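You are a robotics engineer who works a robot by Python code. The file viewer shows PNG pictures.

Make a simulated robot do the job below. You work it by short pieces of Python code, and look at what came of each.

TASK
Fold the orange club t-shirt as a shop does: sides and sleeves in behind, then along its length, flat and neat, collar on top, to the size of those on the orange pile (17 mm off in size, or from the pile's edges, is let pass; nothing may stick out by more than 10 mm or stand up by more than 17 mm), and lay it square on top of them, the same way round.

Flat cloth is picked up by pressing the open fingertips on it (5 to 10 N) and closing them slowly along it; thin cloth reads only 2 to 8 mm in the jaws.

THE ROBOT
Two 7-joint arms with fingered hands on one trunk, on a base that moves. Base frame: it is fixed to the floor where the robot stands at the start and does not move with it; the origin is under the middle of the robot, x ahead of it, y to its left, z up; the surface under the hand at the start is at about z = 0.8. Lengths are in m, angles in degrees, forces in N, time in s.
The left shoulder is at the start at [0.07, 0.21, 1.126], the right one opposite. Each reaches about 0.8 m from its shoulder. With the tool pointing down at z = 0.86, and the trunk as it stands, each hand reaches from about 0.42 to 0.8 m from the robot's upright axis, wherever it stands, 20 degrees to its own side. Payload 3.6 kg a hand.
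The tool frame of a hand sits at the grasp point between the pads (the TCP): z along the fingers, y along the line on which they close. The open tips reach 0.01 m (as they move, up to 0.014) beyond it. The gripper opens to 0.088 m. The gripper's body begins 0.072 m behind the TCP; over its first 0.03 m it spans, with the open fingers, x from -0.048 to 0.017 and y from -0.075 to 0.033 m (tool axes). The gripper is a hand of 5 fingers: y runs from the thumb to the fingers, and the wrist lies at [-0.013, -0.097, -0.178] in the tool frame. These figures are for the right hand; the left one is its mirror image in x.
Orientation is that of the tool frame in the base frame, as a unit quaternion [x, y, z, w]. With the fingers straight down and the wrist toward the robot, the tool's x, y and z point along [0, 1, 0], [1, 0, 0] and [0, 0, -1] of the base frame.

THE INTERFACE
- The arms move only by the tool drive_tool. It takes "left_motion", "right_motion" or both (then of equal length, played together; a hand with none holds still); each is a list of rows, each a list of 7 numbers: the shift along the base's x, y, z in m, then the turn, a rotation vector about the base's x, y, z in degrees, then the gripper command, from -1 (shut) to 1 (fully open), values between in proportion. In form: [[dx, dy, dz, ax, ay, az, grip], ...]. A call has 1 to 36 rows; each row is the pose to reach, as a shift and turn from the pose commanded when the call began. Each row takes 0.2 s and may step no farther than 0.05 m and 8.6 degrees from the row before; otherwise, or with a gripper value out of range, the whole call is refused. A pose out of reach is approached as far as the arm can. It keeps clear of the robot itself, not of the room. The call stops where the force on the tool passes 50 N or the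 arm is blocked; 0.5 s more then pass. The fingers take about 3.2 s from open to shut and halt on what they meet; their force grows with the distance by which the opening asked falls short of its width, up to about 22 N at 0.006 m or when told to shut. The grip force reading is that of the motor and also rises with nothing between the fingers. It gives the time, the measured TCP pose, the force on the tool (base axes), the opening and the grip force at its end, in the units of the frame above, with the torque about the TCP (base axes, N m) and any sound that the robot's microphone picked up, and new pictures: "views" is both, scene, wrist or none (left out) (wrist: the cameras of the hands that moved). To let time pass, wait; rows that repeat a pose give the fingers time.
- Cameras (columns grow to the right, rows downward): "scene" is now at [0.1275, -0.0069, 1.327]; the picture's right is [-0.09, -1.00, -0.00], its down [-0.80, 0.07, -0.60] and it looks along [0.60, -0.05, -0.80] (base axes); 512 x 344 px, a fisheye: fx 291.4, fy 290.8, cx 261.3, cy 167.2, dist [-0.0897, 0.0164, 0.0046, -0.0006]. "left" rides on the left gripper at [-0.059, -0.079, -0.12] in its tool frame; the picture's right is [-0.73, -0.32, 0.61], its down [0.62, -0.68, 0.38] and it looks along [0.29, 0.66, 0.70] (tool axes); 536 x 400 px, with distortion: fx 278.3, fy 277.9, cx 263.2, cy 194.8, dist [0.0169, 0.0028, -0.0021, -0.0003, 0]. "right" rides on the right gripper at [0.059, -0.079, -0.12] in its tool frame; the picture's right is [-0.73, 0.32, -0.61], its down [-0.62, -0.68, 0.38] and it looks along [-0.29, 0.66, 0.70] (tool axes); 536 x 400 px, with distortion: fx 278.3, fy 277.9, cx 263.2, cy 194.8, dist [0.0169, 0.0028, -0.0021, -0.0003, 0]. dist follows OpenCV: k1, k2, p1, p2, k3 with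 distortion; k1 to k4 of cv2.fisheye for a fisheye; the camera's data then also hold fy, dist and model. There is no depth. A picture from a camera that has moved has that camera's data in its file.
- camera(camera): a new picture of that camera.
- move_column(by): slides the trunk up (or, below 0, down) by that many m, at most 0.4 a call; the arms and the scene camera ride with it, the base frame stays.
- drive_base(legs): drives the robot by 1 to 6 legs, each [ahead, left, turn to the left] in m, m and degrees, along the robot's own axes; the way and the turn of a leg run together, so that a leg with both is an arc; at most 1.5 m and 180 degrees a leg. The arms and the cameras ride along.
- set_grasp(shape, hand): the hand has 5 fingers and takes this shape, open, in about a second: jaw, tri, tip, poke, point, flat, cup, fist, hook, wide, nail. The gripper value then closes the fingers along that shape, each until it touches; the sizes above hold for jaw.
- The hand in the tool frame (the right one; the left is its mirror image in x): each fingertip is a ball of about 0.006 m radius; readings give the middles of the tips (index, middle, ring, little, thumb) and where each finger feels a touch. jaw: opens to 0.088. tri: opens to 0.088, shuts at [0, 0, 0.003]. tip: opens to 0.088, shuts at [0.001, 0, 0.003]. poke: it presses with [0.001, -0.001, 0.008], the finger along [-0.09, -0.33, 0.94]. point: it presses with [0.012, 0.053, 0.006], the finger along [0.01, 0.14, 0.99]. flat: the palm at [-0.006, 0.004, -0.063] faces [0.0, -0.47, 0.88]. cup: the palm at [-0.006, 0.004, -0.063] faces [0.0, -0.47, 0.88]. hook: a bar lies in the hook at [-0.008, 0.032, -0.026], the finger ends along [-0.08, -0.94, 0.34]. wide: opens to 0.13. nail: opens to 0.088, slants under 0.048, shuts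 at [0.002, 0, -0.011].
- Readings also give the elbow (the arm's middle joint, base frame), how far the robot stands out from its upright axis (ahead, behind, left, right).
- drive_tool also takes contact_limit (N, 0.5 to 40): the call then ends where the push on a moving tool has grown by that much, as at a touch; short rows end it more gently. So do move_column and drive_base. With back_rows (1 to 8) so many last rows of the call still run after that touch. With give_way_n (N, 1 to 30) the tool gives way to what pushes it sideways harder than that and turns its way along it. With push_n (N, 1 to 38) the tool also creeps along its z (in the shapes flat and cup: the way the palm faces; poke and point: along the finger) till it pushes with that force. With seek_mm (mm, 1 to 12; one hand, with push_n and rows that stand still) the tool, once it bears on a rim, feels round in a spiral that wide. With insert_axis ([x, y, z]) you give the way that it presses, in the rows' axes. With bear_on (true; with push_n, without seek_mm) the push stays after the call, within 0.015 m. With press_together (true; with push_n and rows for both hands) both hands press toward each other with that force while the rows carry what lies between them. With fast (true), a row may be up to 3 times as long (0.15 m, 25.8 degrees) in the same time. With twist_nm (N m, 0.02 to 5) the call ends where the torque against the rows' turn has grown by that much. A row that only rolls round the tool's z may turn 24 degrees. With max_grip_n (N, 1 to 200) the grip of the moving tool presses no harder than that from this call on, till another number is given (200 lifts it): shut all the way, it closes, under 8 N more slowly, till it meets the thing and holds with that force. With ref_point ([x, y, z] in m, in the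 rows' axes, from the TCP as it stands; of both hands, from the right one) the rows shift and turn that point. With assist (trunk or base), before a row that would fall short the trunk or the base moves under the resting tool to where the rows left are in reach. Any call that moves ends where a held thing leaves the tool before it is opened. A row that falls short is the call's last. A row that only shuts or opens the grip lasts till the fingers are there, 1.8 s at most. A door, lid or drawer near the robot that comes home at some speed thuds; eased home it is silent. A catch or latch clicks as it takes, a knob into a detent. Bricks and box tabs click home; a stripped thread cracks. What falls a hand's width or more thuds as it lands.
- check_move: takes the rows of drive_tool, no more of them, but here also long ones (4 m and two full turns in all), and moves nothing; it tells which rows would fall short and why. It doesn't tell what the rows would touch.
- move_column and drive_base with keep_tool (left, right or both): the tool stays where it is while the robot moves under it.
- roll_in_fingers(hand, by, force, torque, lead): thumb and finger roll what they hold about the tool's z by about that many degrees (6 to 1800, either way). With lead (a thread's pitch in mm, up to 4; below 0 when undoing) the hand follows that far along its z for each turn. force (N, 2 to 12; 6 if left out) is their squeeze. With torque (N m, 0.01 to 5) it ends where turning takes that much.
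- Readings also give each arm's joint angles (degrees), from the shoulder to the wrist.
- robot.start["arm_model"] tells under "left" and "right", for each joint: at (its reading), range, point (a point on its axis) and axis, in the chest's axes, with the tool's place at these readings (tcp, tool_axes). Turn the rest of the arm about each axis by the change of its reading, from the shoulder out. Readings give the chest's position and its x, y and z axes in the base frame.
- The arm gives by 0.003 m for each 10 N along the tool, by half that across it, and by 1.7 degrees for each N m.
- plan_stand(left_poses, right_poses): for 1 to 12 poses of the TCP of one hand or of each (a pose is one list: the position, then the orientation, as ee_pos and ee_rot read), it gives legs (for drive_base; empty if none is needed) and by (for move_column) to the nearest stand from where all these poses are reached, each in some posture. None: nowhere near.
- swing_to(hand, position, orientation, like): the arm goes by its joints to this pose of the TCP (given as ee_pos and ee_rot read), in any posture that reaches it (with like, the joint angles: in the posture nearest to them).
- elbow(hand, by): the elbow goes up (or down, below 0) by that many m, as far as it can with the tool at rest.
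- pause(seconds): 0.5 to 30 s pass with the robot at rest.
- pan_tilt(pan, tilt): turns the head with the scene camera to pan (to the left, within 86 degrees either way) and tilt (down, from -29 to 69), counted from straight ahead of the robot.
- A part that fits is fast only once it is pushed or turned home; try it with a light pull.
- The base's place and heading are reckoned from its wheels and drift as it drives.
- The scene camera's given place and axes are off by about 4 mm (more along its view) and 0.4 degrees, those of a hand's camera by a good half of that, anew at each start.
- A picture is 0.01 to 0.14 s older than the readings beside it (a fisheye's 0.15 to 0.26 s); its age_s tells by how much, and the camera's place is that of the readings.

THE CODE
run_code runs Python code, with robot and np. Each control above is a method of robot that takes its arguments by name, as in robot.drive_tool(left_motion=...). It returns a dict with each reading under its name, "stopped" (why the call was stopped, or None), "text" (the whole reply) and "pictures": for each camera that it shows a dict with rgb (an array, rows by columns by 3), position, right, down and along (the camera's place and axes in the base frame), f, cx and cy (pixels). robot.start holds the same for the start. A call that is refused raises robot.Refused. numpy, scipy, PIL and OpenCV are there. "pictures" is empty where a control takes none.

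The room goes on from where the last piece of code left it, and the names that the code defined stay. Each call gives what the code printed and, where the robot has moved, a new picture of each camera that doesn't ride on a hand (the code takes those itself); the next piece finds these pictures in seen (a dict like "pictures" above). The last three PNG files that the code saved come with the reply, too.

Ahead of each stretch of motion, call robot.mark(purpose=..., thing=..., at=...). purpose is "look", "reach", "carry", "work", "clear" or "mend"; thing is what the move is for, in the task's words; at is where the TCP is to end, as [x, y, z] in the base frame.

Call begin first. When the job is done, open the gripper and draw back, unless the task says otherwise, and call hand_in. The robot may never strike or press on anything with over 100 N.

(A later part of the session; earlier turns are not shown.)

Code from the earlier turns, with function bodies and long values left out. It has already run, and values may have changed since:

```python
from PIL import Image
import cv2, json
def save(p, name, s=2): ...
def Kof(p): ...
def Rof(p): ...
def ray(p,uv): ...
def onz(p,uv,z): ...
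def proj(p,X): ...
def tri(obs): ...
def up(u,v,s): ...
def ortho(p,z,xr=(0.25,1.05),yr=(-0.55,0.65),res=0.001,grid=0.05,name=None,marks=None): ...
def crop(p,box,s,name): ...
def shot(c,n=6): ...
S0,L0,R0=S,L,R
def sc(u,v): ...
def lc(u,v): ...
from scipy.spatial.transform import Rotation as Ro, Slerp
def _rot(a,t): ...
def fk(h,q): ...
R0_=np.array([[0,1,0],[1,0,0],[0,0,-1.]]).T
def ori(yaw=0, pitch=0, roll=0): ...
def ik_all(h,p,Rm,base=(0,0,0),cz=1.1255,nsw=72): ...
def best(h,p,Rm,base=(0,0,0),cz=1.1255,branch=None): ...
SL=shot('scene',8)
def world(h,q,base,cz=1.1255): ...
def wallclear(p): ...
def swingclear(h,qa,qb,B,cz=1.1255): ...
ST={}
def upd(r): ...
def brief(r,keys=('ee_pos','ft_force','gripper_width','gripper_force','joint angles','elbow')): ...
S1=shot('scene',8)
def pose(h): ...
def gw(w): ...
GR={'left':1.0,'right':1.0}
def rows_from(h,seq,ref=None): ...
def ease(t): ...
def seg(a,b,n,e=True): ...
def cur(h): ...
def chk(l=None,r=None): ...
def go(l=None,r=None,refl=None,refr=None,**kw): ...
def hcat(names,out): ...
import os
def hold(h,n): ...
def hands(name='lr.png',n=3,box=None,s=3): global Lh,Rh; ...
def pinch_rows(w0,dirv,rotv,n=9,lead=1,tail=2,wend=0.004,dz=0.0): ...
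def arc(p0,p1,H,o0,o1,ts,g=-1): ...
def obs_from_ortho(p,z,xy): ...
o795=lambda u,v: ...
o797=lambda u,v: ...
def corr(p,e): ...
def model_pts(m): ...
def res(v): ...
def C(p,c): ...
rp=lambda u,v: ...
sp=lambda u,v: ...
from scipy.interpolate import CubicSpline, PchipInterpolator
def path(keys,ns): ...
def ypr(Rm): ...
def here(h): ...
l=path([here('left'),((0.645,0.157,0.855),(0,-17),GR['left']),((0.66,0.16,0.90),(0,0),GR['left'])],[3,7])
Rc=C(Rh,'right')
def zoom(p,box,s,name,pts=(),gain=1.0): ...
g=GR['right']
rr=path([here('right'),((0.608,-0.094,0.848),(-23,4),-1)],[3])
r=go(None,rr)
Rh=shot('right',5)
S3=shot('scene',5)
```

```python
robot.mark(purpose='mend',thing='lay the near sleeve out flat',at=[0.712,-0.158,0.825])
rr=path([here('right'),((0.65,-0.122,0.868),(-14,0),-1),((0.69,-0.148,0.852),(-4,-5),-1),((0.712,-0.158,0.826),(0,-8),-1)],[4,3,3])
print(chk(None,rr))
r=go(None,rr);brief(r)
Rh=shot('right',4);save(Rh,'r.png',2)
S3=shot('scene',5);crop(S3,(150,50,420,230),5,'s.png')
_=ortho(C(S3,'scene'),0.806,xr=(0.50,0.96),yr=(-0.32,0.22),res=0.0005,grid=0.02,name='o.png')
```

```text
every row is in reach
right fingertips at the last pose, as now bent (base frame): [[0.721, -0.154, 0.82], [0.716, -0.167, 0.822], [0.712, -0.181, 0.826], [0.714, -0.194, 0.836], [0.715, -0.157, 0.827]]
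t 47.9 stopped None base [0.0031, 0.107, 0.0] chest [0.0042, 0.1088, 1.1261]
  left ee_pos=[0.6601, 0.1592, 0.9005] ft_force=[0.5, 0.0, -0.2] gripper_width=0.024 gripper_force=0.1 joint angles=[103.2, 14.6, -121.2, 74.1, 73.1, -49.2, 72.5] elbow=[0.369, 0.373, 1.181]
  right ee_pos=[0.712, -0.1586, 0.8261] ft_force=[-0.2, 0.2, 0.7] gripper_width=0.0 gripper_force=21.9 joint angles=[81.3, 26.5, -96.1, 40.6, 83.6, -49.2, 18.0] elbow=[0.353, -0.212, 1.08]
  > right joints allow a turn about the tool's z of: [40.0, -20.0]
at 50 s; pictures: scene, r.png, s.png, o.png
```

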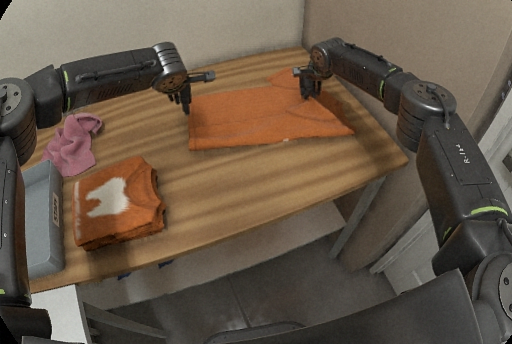

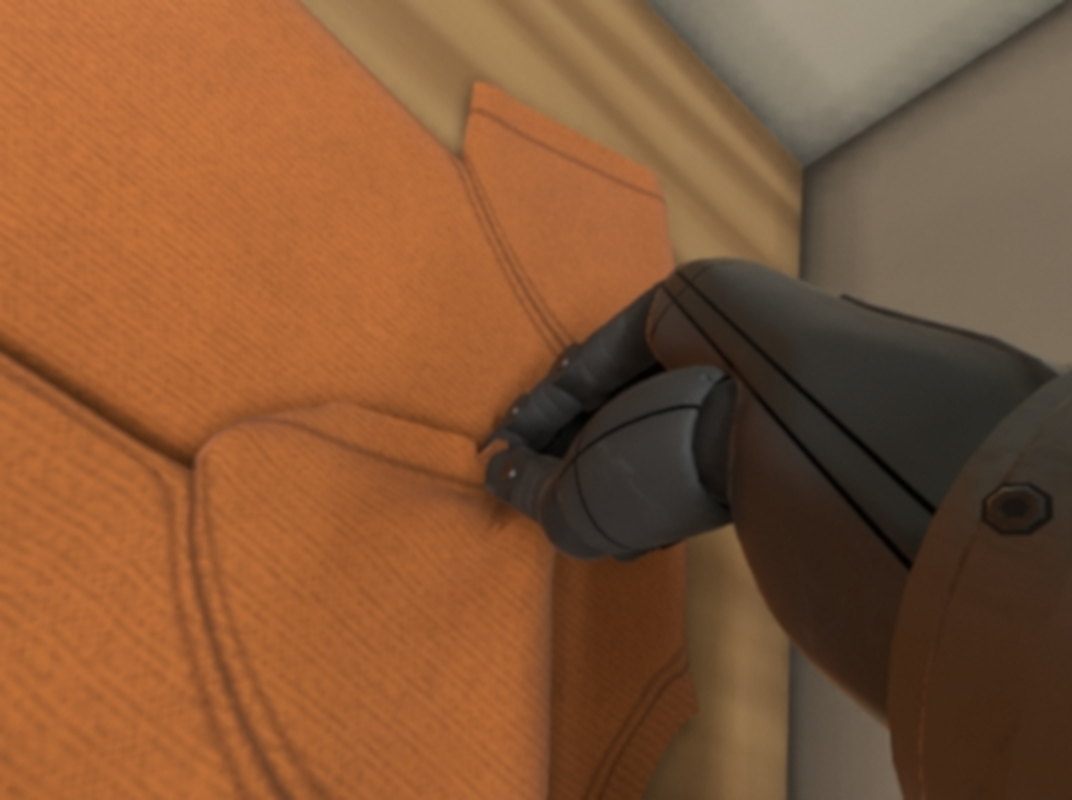

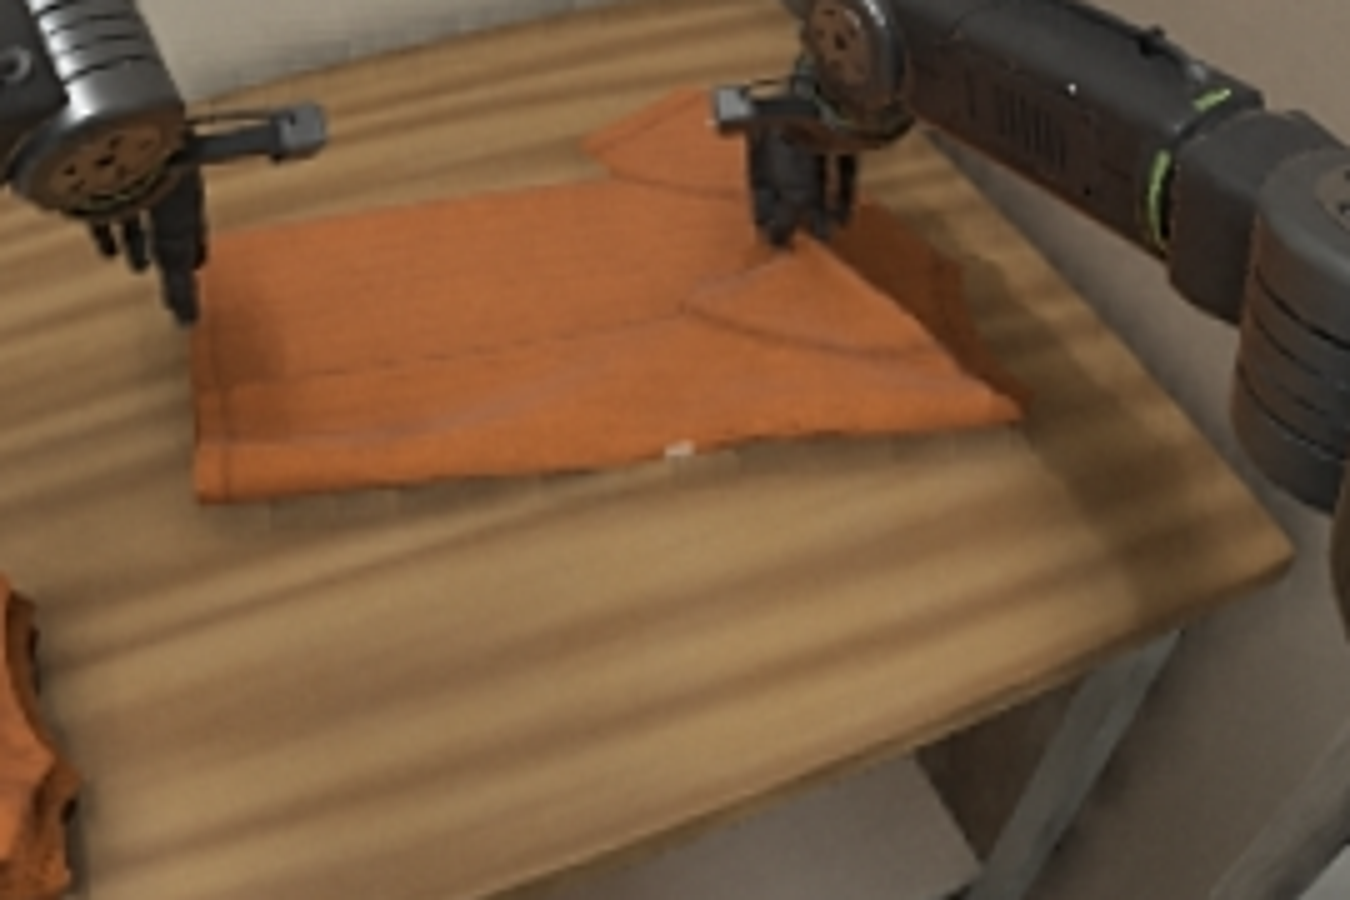

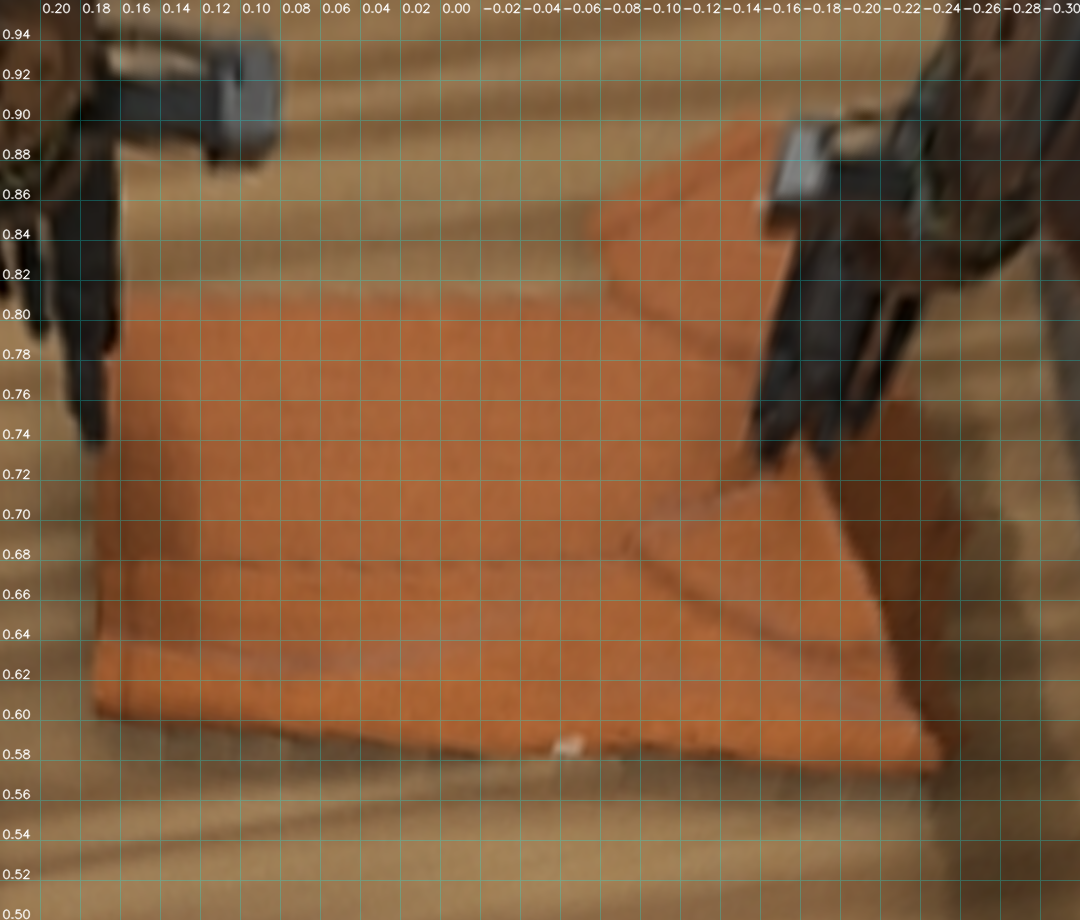

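```python
Rh=shot('right',6);Lh=shot('left',6)
zoom(C(Rh,'right'),(60,150,360,400),3,'b.png',[],1.3)
zoom(C(Lh,'left'),(236,120,536,400),3,'a.png',[],1.0)
hcat(['a.png','b.png'],'ab.png')
ortho(C(Lh,'left'),0.807,xr=(0.56,0.84),yr=(-0.04,0.22),res=0.0004,grid=0.02,name='a.png')
ortho(C(Rh,'right'),0.812,xr=(0.56,0.84),yr=(-0.30,0.04),res=0.0004,grid=0.02,name='b.png')
hcat(['a.png','b.png'],'o.png')
os.remove('a.png');os.remove('b.png');Image.open('ab.png').save('ab2.png');Image.open('o.png').save('o2.png')
```

```text
at 50 s; pictures: o.png, ab2.png, o2.png
```

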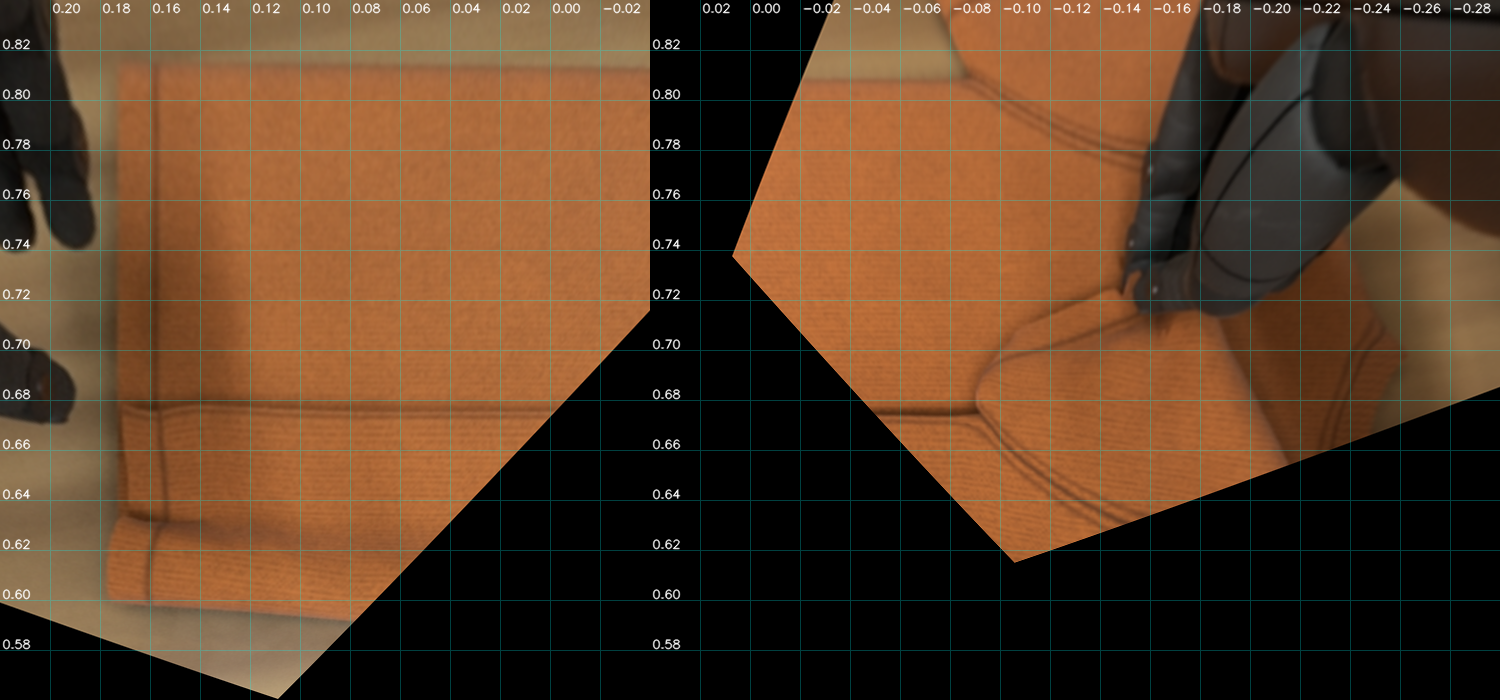

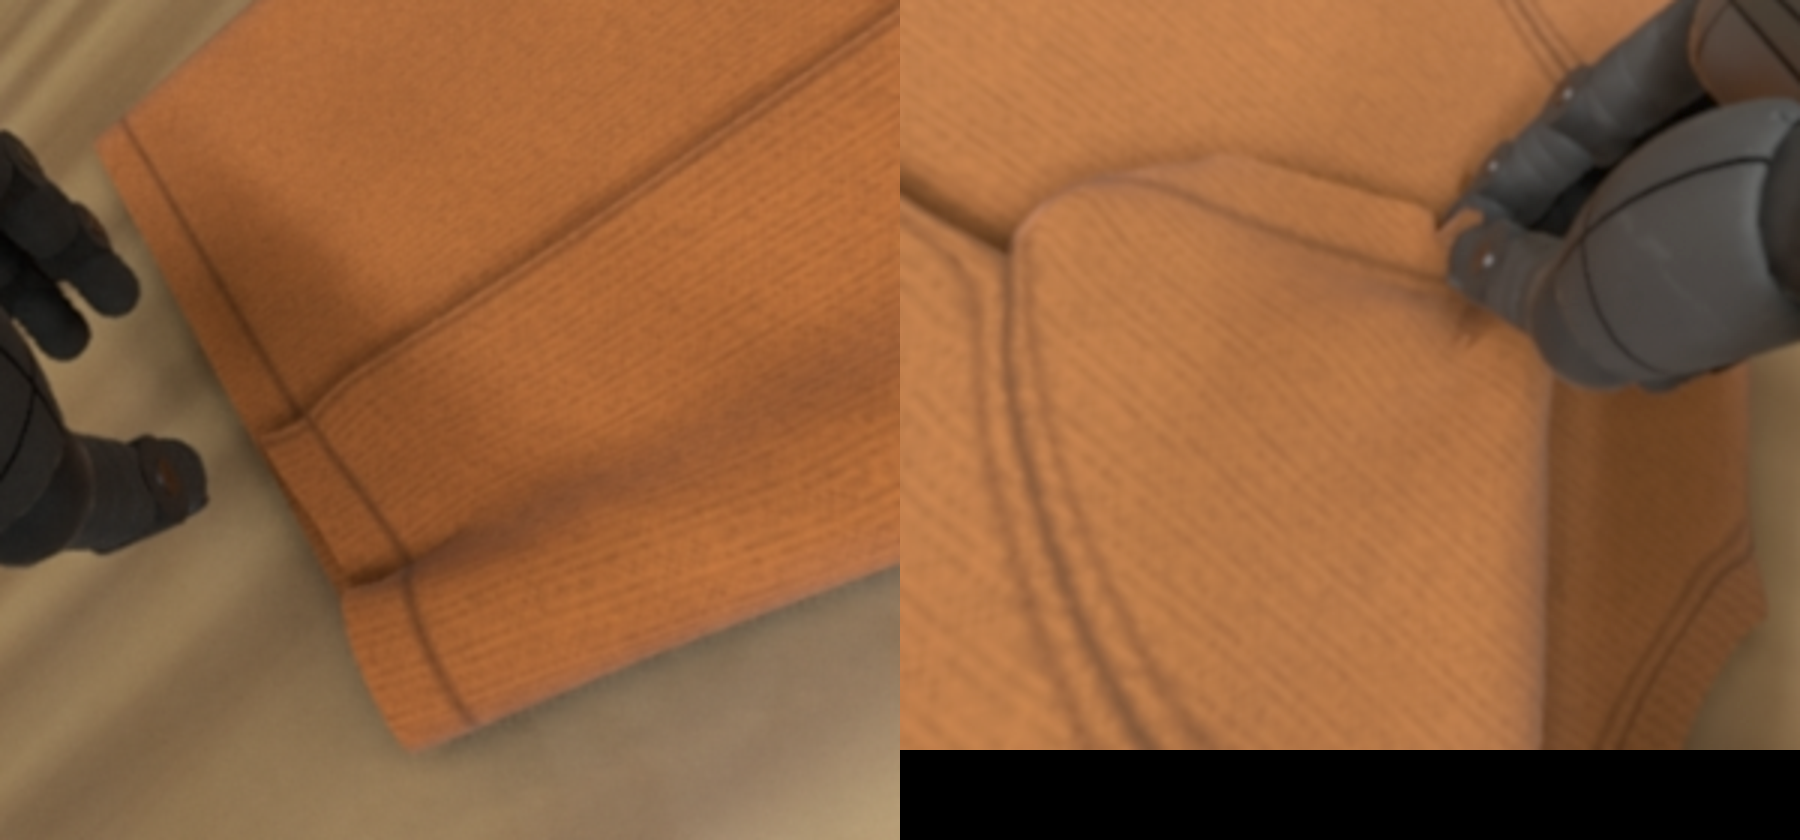

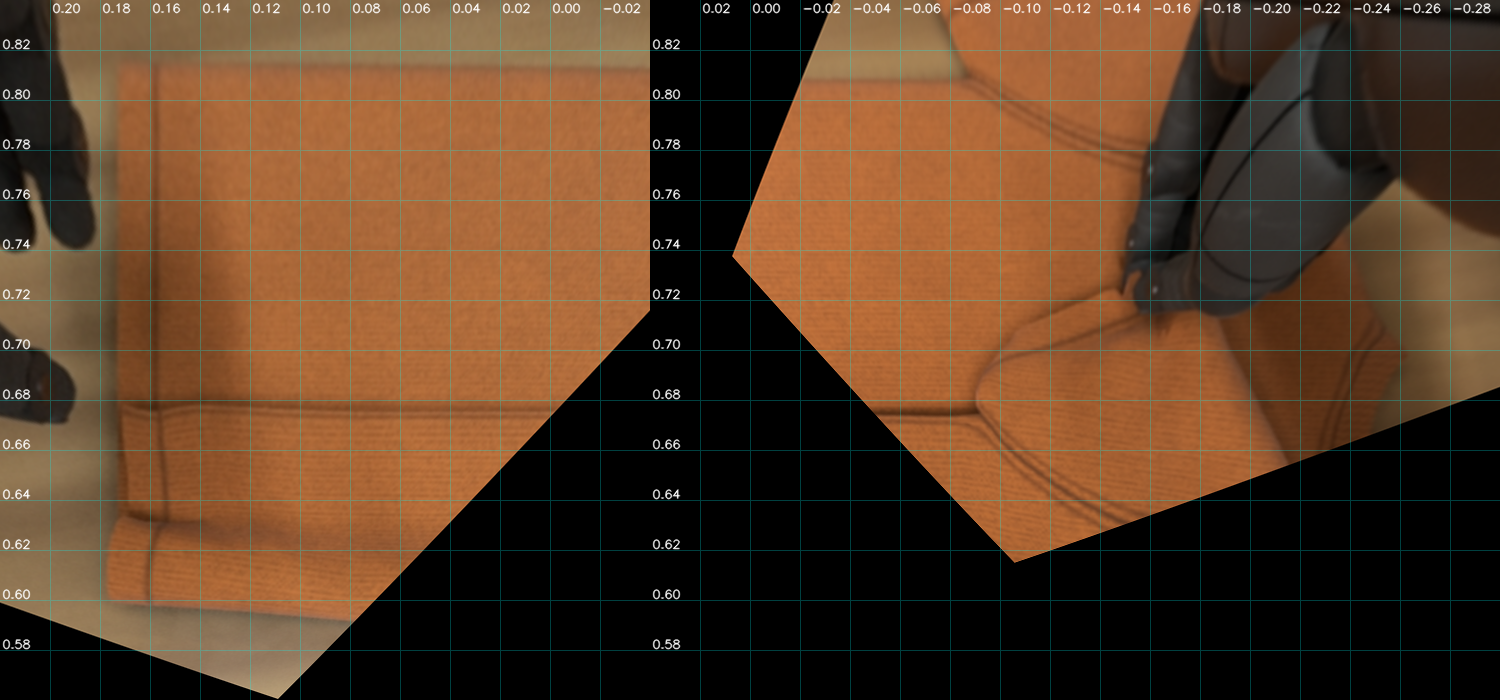

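```python
robot.mark(purpose='mend',thing='ease the near fold back out',at=[0.682,-0.158,0.828])
rr=path([here('right'),((0.697,-0.158,0.830),(0,-8),-1),((0.682,-0.158,0.828),(0,-8),-1)],[3,3])
r=go(None,rr);brief(r,('ee_pos','gripper_width'))
def look(zs=0.806,zl=0.807,zr=0.812,xr=(0.54,0.86),n=4):
    global Lh,Rh,S3
    Rh=shot('right',n);Lh=shot('left',n);S3=shot('scene',n+1)
    ortho(C(Lh,'left'),zl,xr=xr,yr=(-0.04,0.22),res=0.0005,grid=0.02,name='a.png')
    ortho(C(Rh,'right'),zr,xr=xr,yr=(-0.30,0.04),res=0.0005,grid=0.02,name='b.png')
    hcat(['a.png','b.png'],'oh.png');os.remove('a.png');os.remove('b.png')
    ortho(C(S3,'scene'),zs,xr=xr,yr=(-0.32,0.22),res=0.0005,grid=0.02,name='os.png')
look()
```

```text
t 51.2 stopped None base [0.0031, 0.107, 0.0] chest [0.004, 0.1086, 1.1261]
  left ee_pos=[0.66, 0.1591, 0.9006] gripper_width=0.024
  right ee_pos=[0.6813, -0.158, 0.8282] gripper_width=0.0
  > right joints allow a turn about the tool's z of: [60.0, -40.0]
at 58 s; pictures: scene, oh.png, os.png
```

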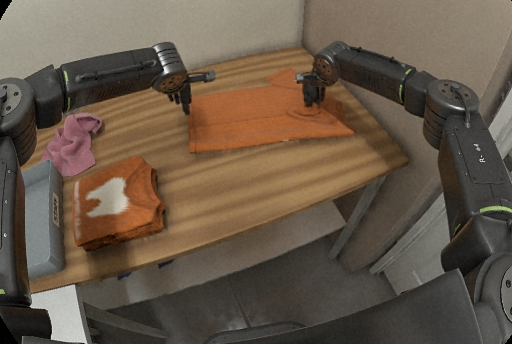

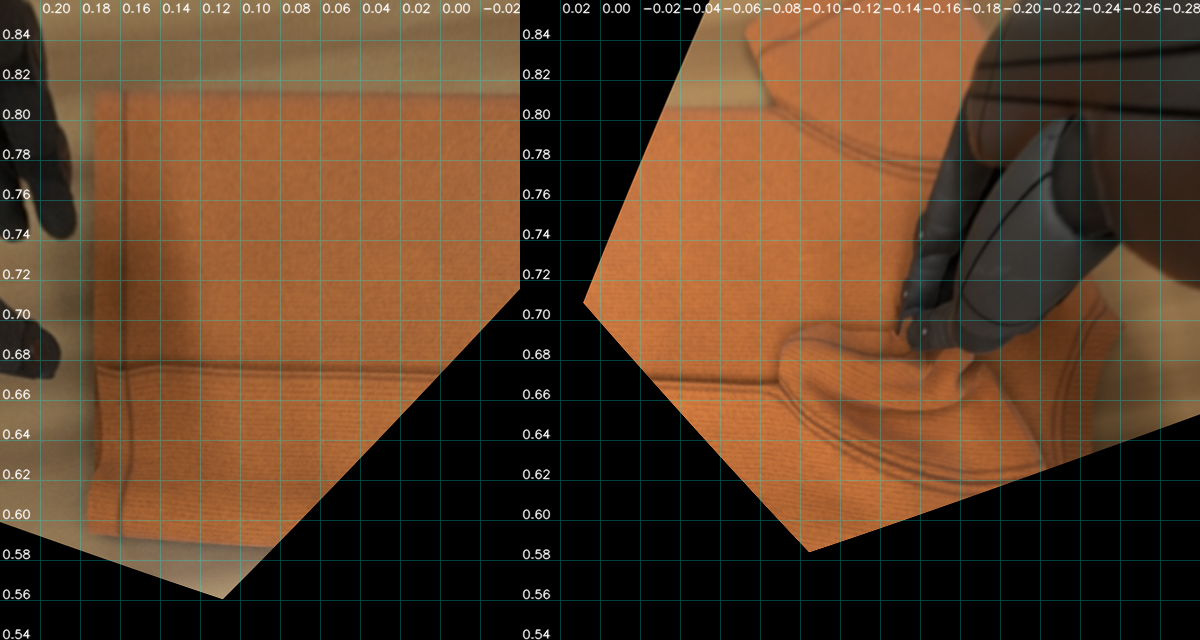

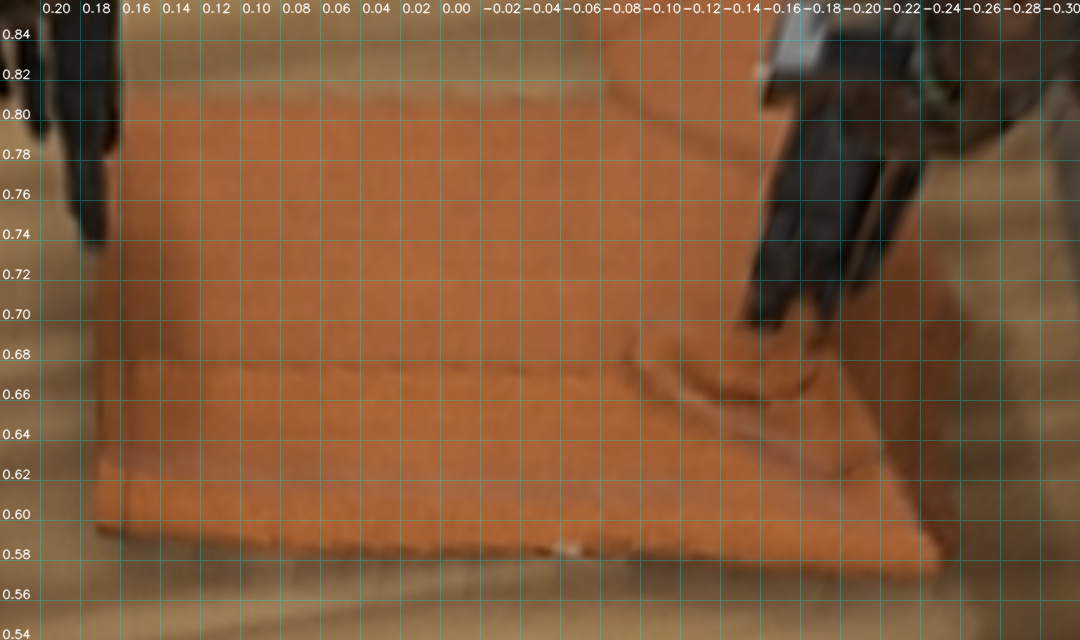

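```python
robot.mark(purpose='mend',thing='stand the near side up to lay it anew',at=[0.565,-0.148,0.918])
rr=path([here('right'),((0.665,-0.156,0.875),(0,-6),-1),((0.62,-0.152,0.912),(0,-3),-1),((0.565,-0.148,0.918),(0,0),-1)],[4,3,4])
l=path([here('left'),((0.655,0.15,0.868),(0,-8),gw(0.04))],[11])
print(chk(l,rr))
r=go(l,rr);brief(r,('ee_pos','gripper_width'))
hands(s=1.6,box=(0,0,536,400))
S3=shot('scene',5);crop(S3,(150,50,420,230),5,'s.png')
```

```text
every row is in reach
left fingertips at the last pose, as now bent (base frame): [[0.674, 0.146, 0.861], [0.673, 0.161, 0.861], [0.674, 0.174, 0.865], [0.678, 0.187, 0.875], [0.634, 0.151, 0.868]]
right fingertips at the last pose, as now bent (base frame): [[0.576, -0.143, 0.913], [0.571, -0.156, 0.915], [0.566, -0.171, 0.918], [0.567, -0.184, 0.928], [0.569, -0.146, 0.919]]
t 62.0 stopped None base [0.0031, 0.107, 0.0] chest [0.0037, 0.1083, 1.1235]
  left ee_pos=[0.6551, 0.1502, 0.8676] gripper_width=0.0368
  right ee_pos=[0.5657, -0.1483, 0.9177] gripper_width=0.0
  > left joints allow a turn about the tool's z of: [70.0, -50.0]
  > right joints allow a turn about the tool's z of: [90.0, -100.0]
at 62 s; pictures: scene, lr.png, s.png
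```

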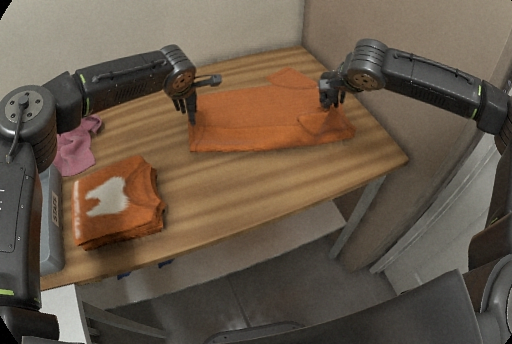

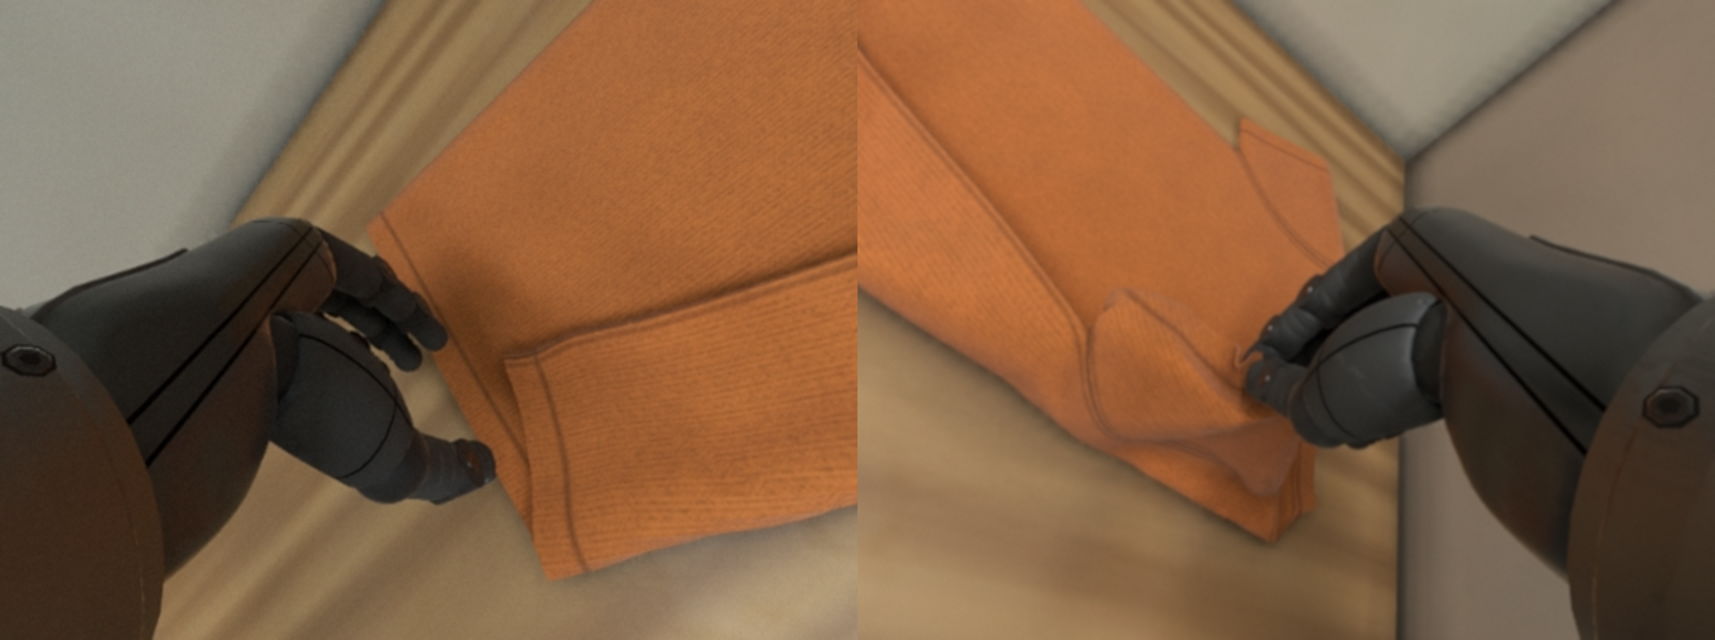

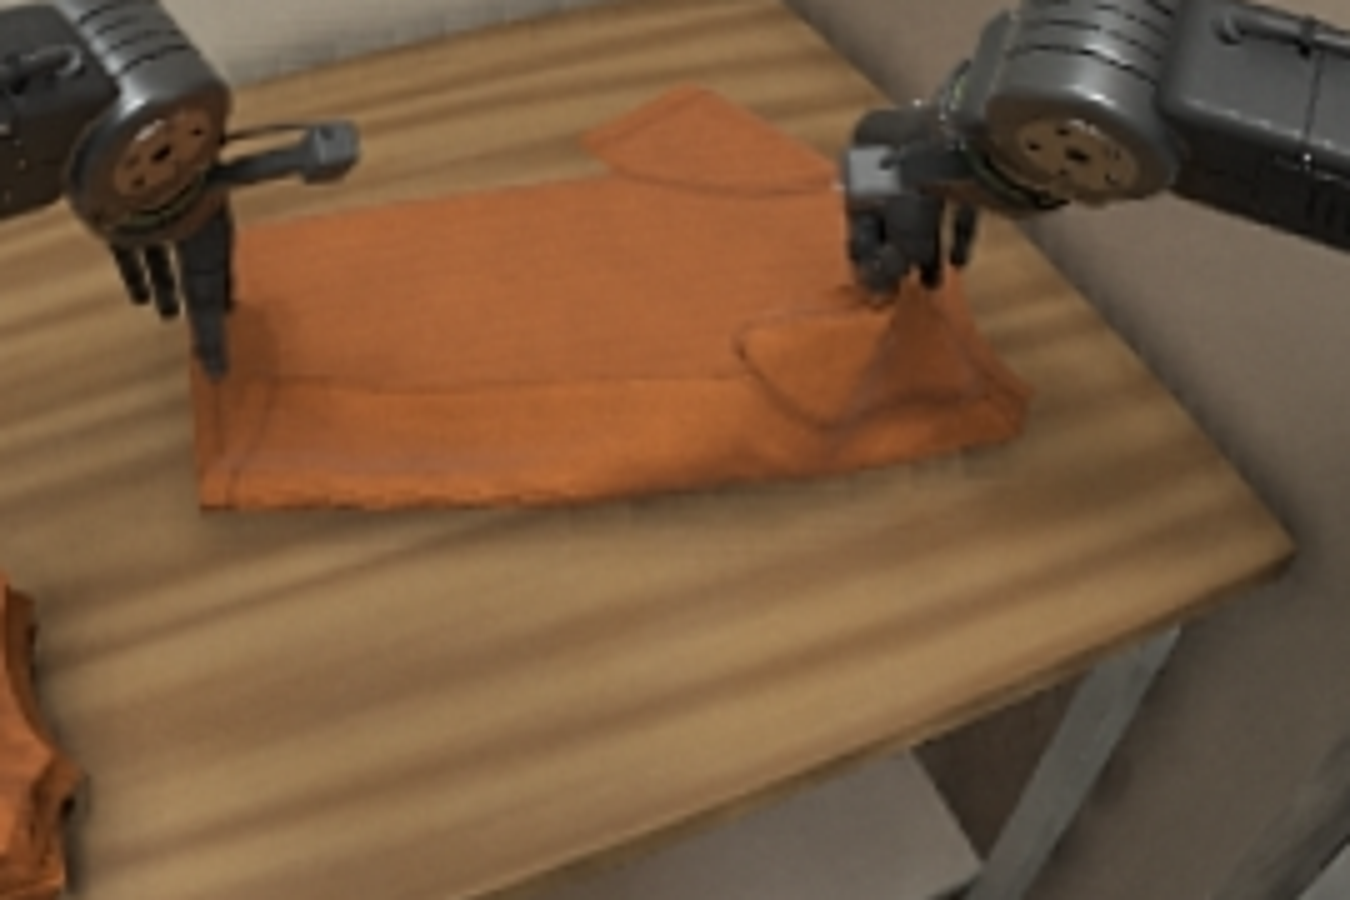

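```python
Lh=shot('left',6);Rh=shot('right',6);S3=shot('scene',8)
Lc,Rc,Sc=C(Lh,'left'),C(Rh,'right'),C(S3,'scene')
zoom(Lc,(250,160,450,380),4,'a.png');zoom(Sc,(180,105,235,160),16,'b.png',[],1.0)
hcat(['a.png','b.png'],'ab.png');os.remove('a.png');os.remove('b.png')
ortho(Lc,0.808,xr=(0.56,0.76),yr=(-0.04,0.22),res=0.0004,grid=0.02,name='a.png')
ortho(Sc,0.808,xr=(0.56,0.76),yr=(-0.04,0.22),res=0.0004,grid=0.02,name='b.png')
hcat(['a.png','b.png'],'o.png');os.remove('a.png');os.remove('b.png');Image.open('ab.png').save('ab.png')
print(Lc['position'],Sc['position'])
```

```text
[0.59323003 0.09178403 0.99910091] [0.12840079 0.09407203 1.32922962]
at 62 s; pictures: o.png, ab.png
```

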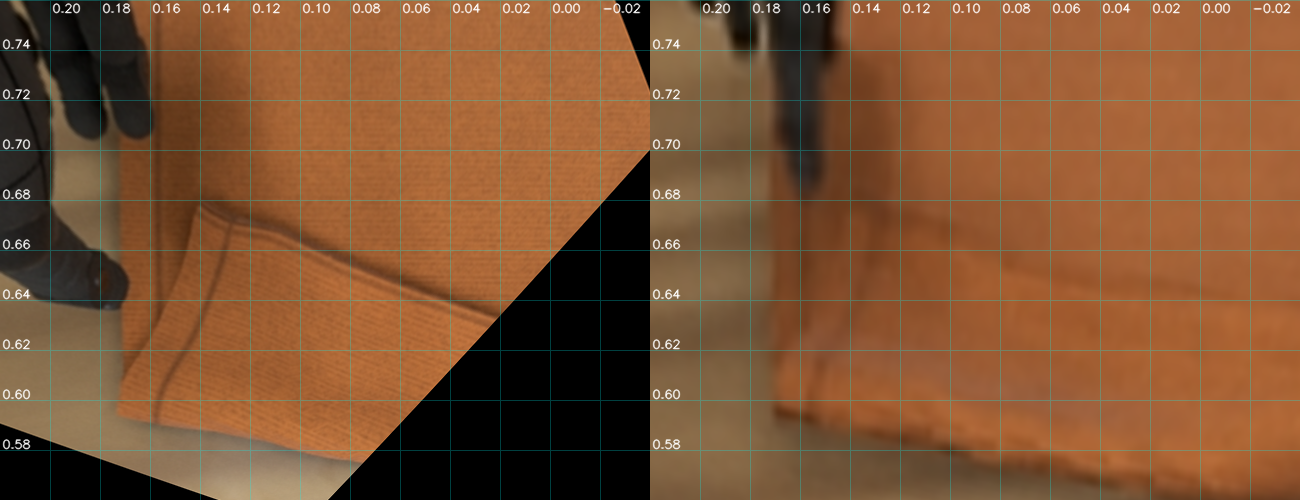

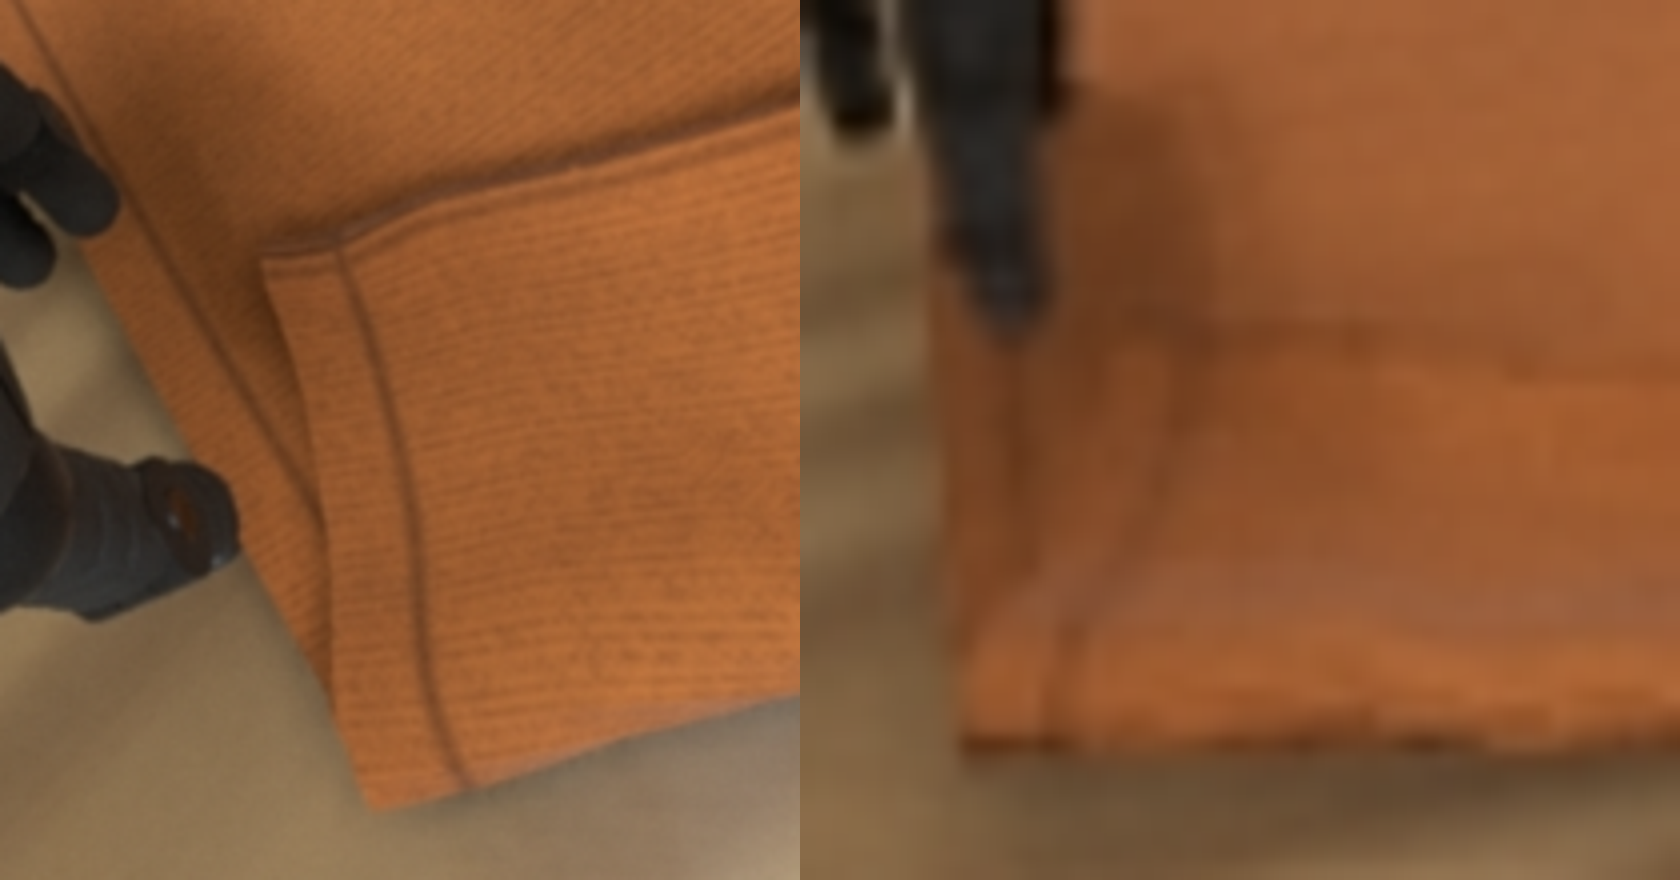

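```python
crop(S1,(300,190,400,280),8,'a.png');crop(S0,(290,190,390,280),8,'b.png');hcat(['a.png','b.png'],'ab.png');os.remove('a.png');os.remove('b.png')
print(tri([(C(S0,'scene'),up(1008,712,3)),(C(SL,'scene'),up(1253,1021,3))]))
for B in [(0.13,0.11,0),(0.15,0.11,0),(0.15,0.10,8),(0.17,0.09,10)]:
    print(B)
    for p,o in [((0.565,-0.148,0.918),(0,0)),((0.895,-0.155,0.812),(0,0)),((0.895,-0.155,0.812),(0,12)),((0.62,-0.155,0.83),(0,25))]:
        print('  R',p,o,best('right',p,ori(*o),B,branch='lo'))
    for p,o in [((0.63,0.02,0.82),(-20,-20)),((0.63,0.156,0.825),(0,-20)),((0.815,0.153,0.812),(0,0)),((0.69,0.153,0.825),(0,25))]:
        print('  L',p,o,best('left',p,ori(*o),B))
Image.open('ab.png').save('ab.png')
```

```text
(array([ 0.4723, -0.2845,  0.4565]), [0.0018, 0.0018])
(0.13, 0.11, 0)
  R (0.565, -0.148, 0.918) (0, 0) m=7 q=[ 125   73 -136  136   52  -60   74] el=[ 0.3  -0.39  1.17]
  R (0.895, -0.155, 0.812) (0, 0) None
  R (0.895, -0.155, 0.812) (0, 12) m=31 q=[  81   21 -115   33   89  -21   27] el=[ 0.49 -0.19  1.07]
  R (0.62, -0.155, 0.83) (0, 25) m=16 q=[ -6   5  11 127  14 -60  -6] el=[ 0.2  -0.13  0.82]
  L (0.63, 0.02, 0.82) (-20, -20) m=22 q=[  95   -1 -117   77   85  -56   62] el=[0.51 0.29 1.14]
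  L (0.63, 0.156, 0.825) (0, -20) m=22 q=[ 102   19 -125   97   80  -55   83] el=[0.49 0.4  1.17]
  L (0.815, 0.153, 0.812) (0, 0) m=31 q=[  83    9 -107   55   61  -49   63] el=[0.5  0.34 1.08]
  L (0.69, 0.153, 0.825) (0, 25) m=18 q=[ 11  -4 -26 107 -25 -62  26] el=[0.28 0.28 0.83]
(0.15, 0.11, 0)
  R (0.565, -0.148, 0.918) (0, 0) m=3 q=[ 132   75 -143  141   51  -61   75] el=[ 0.31 -0.39  1.17]
  R (0.895, -0.155, 0.812) (0, 0) m=20 q=[ 66   7  -3  23  10 -52  -7] el=[ 0.51 -0.14  1.03]
  R (0.895, -0.155, 0.812) (0, 12) m=45 q=[ 77  30 -99  48  61 -27  41] el=[ 0.49 -0.23  1.06]
  R (0.62, -0.155, 0.83) (0, 25) m=13 q=[-10   5  12 131  15 -60  -7] el=[ 0.2  -0.13  0.82]
  L (0.63, 0.02, 0.82) (-20, -20) m=23 q=[  96    0 -117   83   83  -56   67] el=[0.53 0.3  1.14]
  L (0.63, 0.156, 0.825) (0, -20) m=22 q=[ 103   20 -125  102   77  -56   87] el=[0.51 0.4  1.18]
  L (0.815, 0.153, 0.812) (0, 0) m=31 q=[  87   12 -113   64   60  -49   71] el=[0.52 0.36 1.1 ]
  L (0.69, 0.153, 0.825) (0, 25) m=17 q=[  8  -3 -27 111 -26 -63  27] el=[0.29 0.29 0.83]
(0.15, 0.1, 8)
  R (0.565, -0.148, 0.918) (0, 0) None
  R (0.895, -0.155, 0.812) (0, 0) m=42 q=[ 79  38 -99  48  77 -39  28] el=[ 0.52 -0.23  1.07]
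  R (0.895, -0.155, 0.812) (0, 12) m=49 q=[ 76  45 -98  62  50 -30  53] el=[ 0.5  -0.26  1.07]
  R (0.62, -0.155, 0.83) (0, 25) m=8 q=[-17   6  20 135  16 -58  -3] el=[ 0.19 -0.15  0.83]
  L (0.63, 0.02, 0.82) (-20, -20) m=16 q=[  89   -7 -109   75   79  -62   59] el=[0.5  0.3  1.11]
  L (0.63, 0.156, 0.825) (0, -20) m=23 q=[ 102   11 -124   95   81  -54   80] el=[0.48 0.39 1.17]
  L (0.815, 0.153, 0.812) (0, 0) m=24 q=[ 74   1 -89  50  48 -55  53] el=[0.49 0.34 1.04]
  L (0.69, 0.153, 0.825) (0, 25) m=18 q=[ 14  -2 -36 105 -23 -63  31] el=[0.29 0.3  0.84]
(0.17, 0.09, 10)
  R (0.565, -0.148, 0.918) (0, 0) None
  R (0.895, -0.155, 0.812) (0, 0) m=40 q=[  83   45 -106   61   71  -38   41] el=[ 0.54 -0.26  1.09]
  R (0.895, -0.155, 0.812) (0, 12) m=47 q=[ 76  51 -98  72  42 -34  63] el=[ 0.52 -0.29  1.07]
  R (0.62, -0.155, 0.83) (0, 25) m=4 q=[-23   4  21 140  15 -57  -1] el=[ 0.19 -0.15  0.83]
  L (0.63, 0.02, 0.82) (-20, -20) m=16 q=[  90   -6 -109   80   77  -62   62] el=[0.51 0.3  1.11]
  L (0.63, 0.156, 0.825) (0, -20) m=23 q=[ 103   11 -123   99   79  -54   83] el=[0.49 0.4  1.18]
  L (0.815, 0.153, 0.812) (0, 0) m=26 q=[ 79   3 -98  57  53 -54  60] el=[0.5  0.35 1.06]
  L (0.69, 0.153, 0.825) (0, 25) m=18 q=[  9  -5 -34 108 -24 -62  25] el=[0.28 0.28 0.83]
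at 62 s; pictures: ab.png
```

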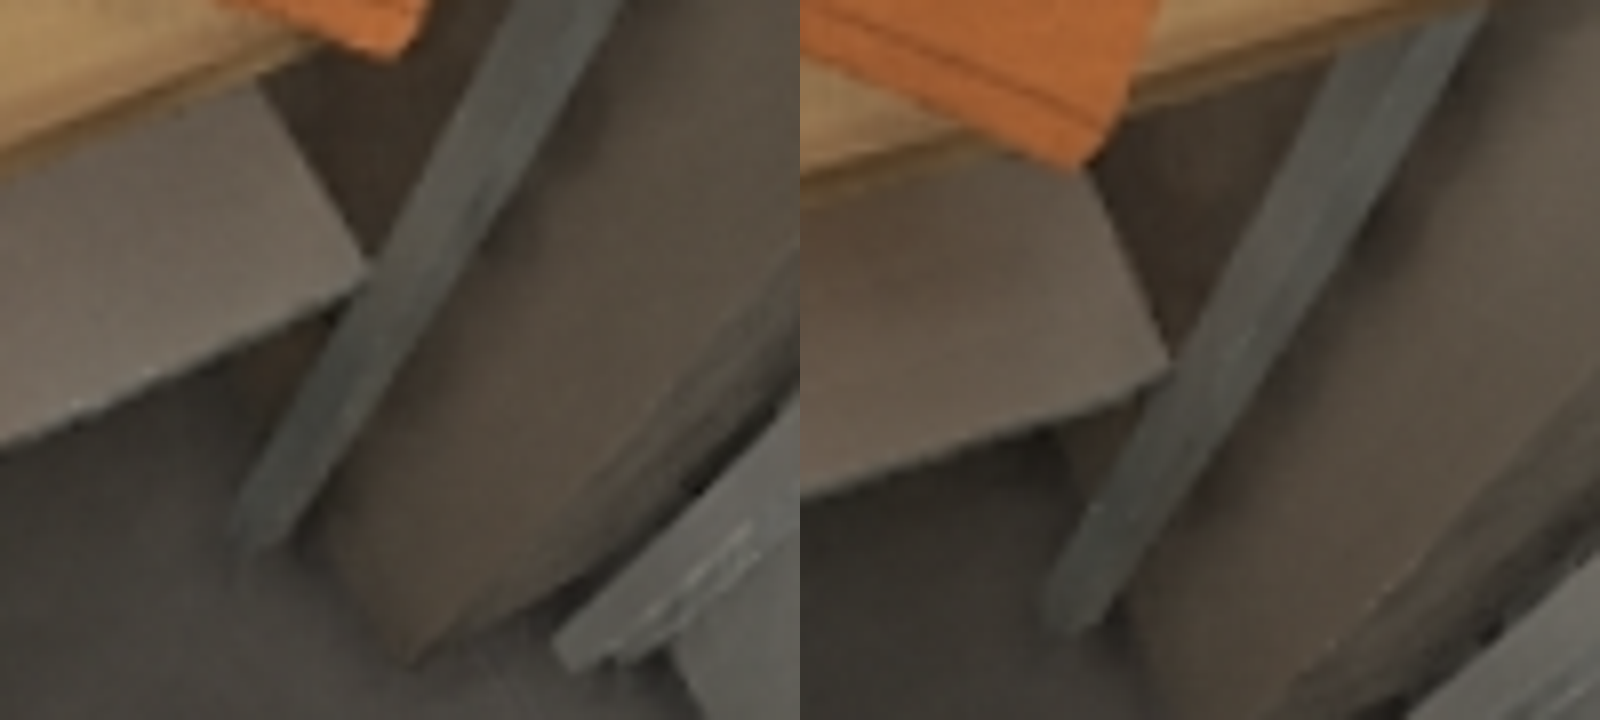

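```python
robot.mark(purpose='mend',thing='retake the hem corner of the near side',at=[0.668,0.1235,0.8135])
l=path([here('left'),((0.668,0.1245,0.832),(-17,0),gw(0.028)),((0.668,0.1235,0.8135),(-18,1),gw(0.028))],[5,3])
print(chk(l))
r=go(l);brief(r,('ee_pos','ft_force','gripper_width'));print(r['left_fingertips'])
def tips(h,r=None):
    p,Rm=pose(h);return (np.array(ST[h+'_fingertips'])@Rm.T+p).round(4)
print(tips('left'))
Lh=shot('left',4);zoom(C(Lh,'left'),(200,140,440,380),4,'z.png',[],1.2)
```

```text
every row is in reach
left fingertips at the last pose, as now bent (base frame): [[0.69, 0.111, 0.81], [0.694, 0.125, 0.81], [0.699, 0.138, 0.814], [0.705, 0.15, 0.824], [0.643, 0.132, 0.81]]
t 64.6 stopped None base [0.0031, 0.107, 0.0] chest [0.0035, 0.1083, 1.1256]
  left ee_pos=[0.668, 0.1239, 0.8137] ft_force=[0.1, -0.1, 1.8] gripper_width=0.028
  right ee_pos=[0.5654, -0.148, 0.9178] ft_force=[-0.6, -0.1, 0.6] gripper_width=0.0
  > left joints allow a turn about the tool's z of: [10.0, -60.0]
[[-0.0045, 0.02, 0.0025], [0.0093, 0.0197, 0.0026], [0.0234, 0.0205, 0.0], [0.0361, 0.0213, -0.0106], [-0.0004, -0.0213, 0.0018]]
[[0.6856 0.1133 0.8115]
 [0.6896 0.1265 0.8113]
 [0.6948 0.1397 0.8139]
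 [0.6994 0.1516 0.8244]
 [0.6477 0.1302 0.8116]]
at 65 s; pictures: scene, z.png
```

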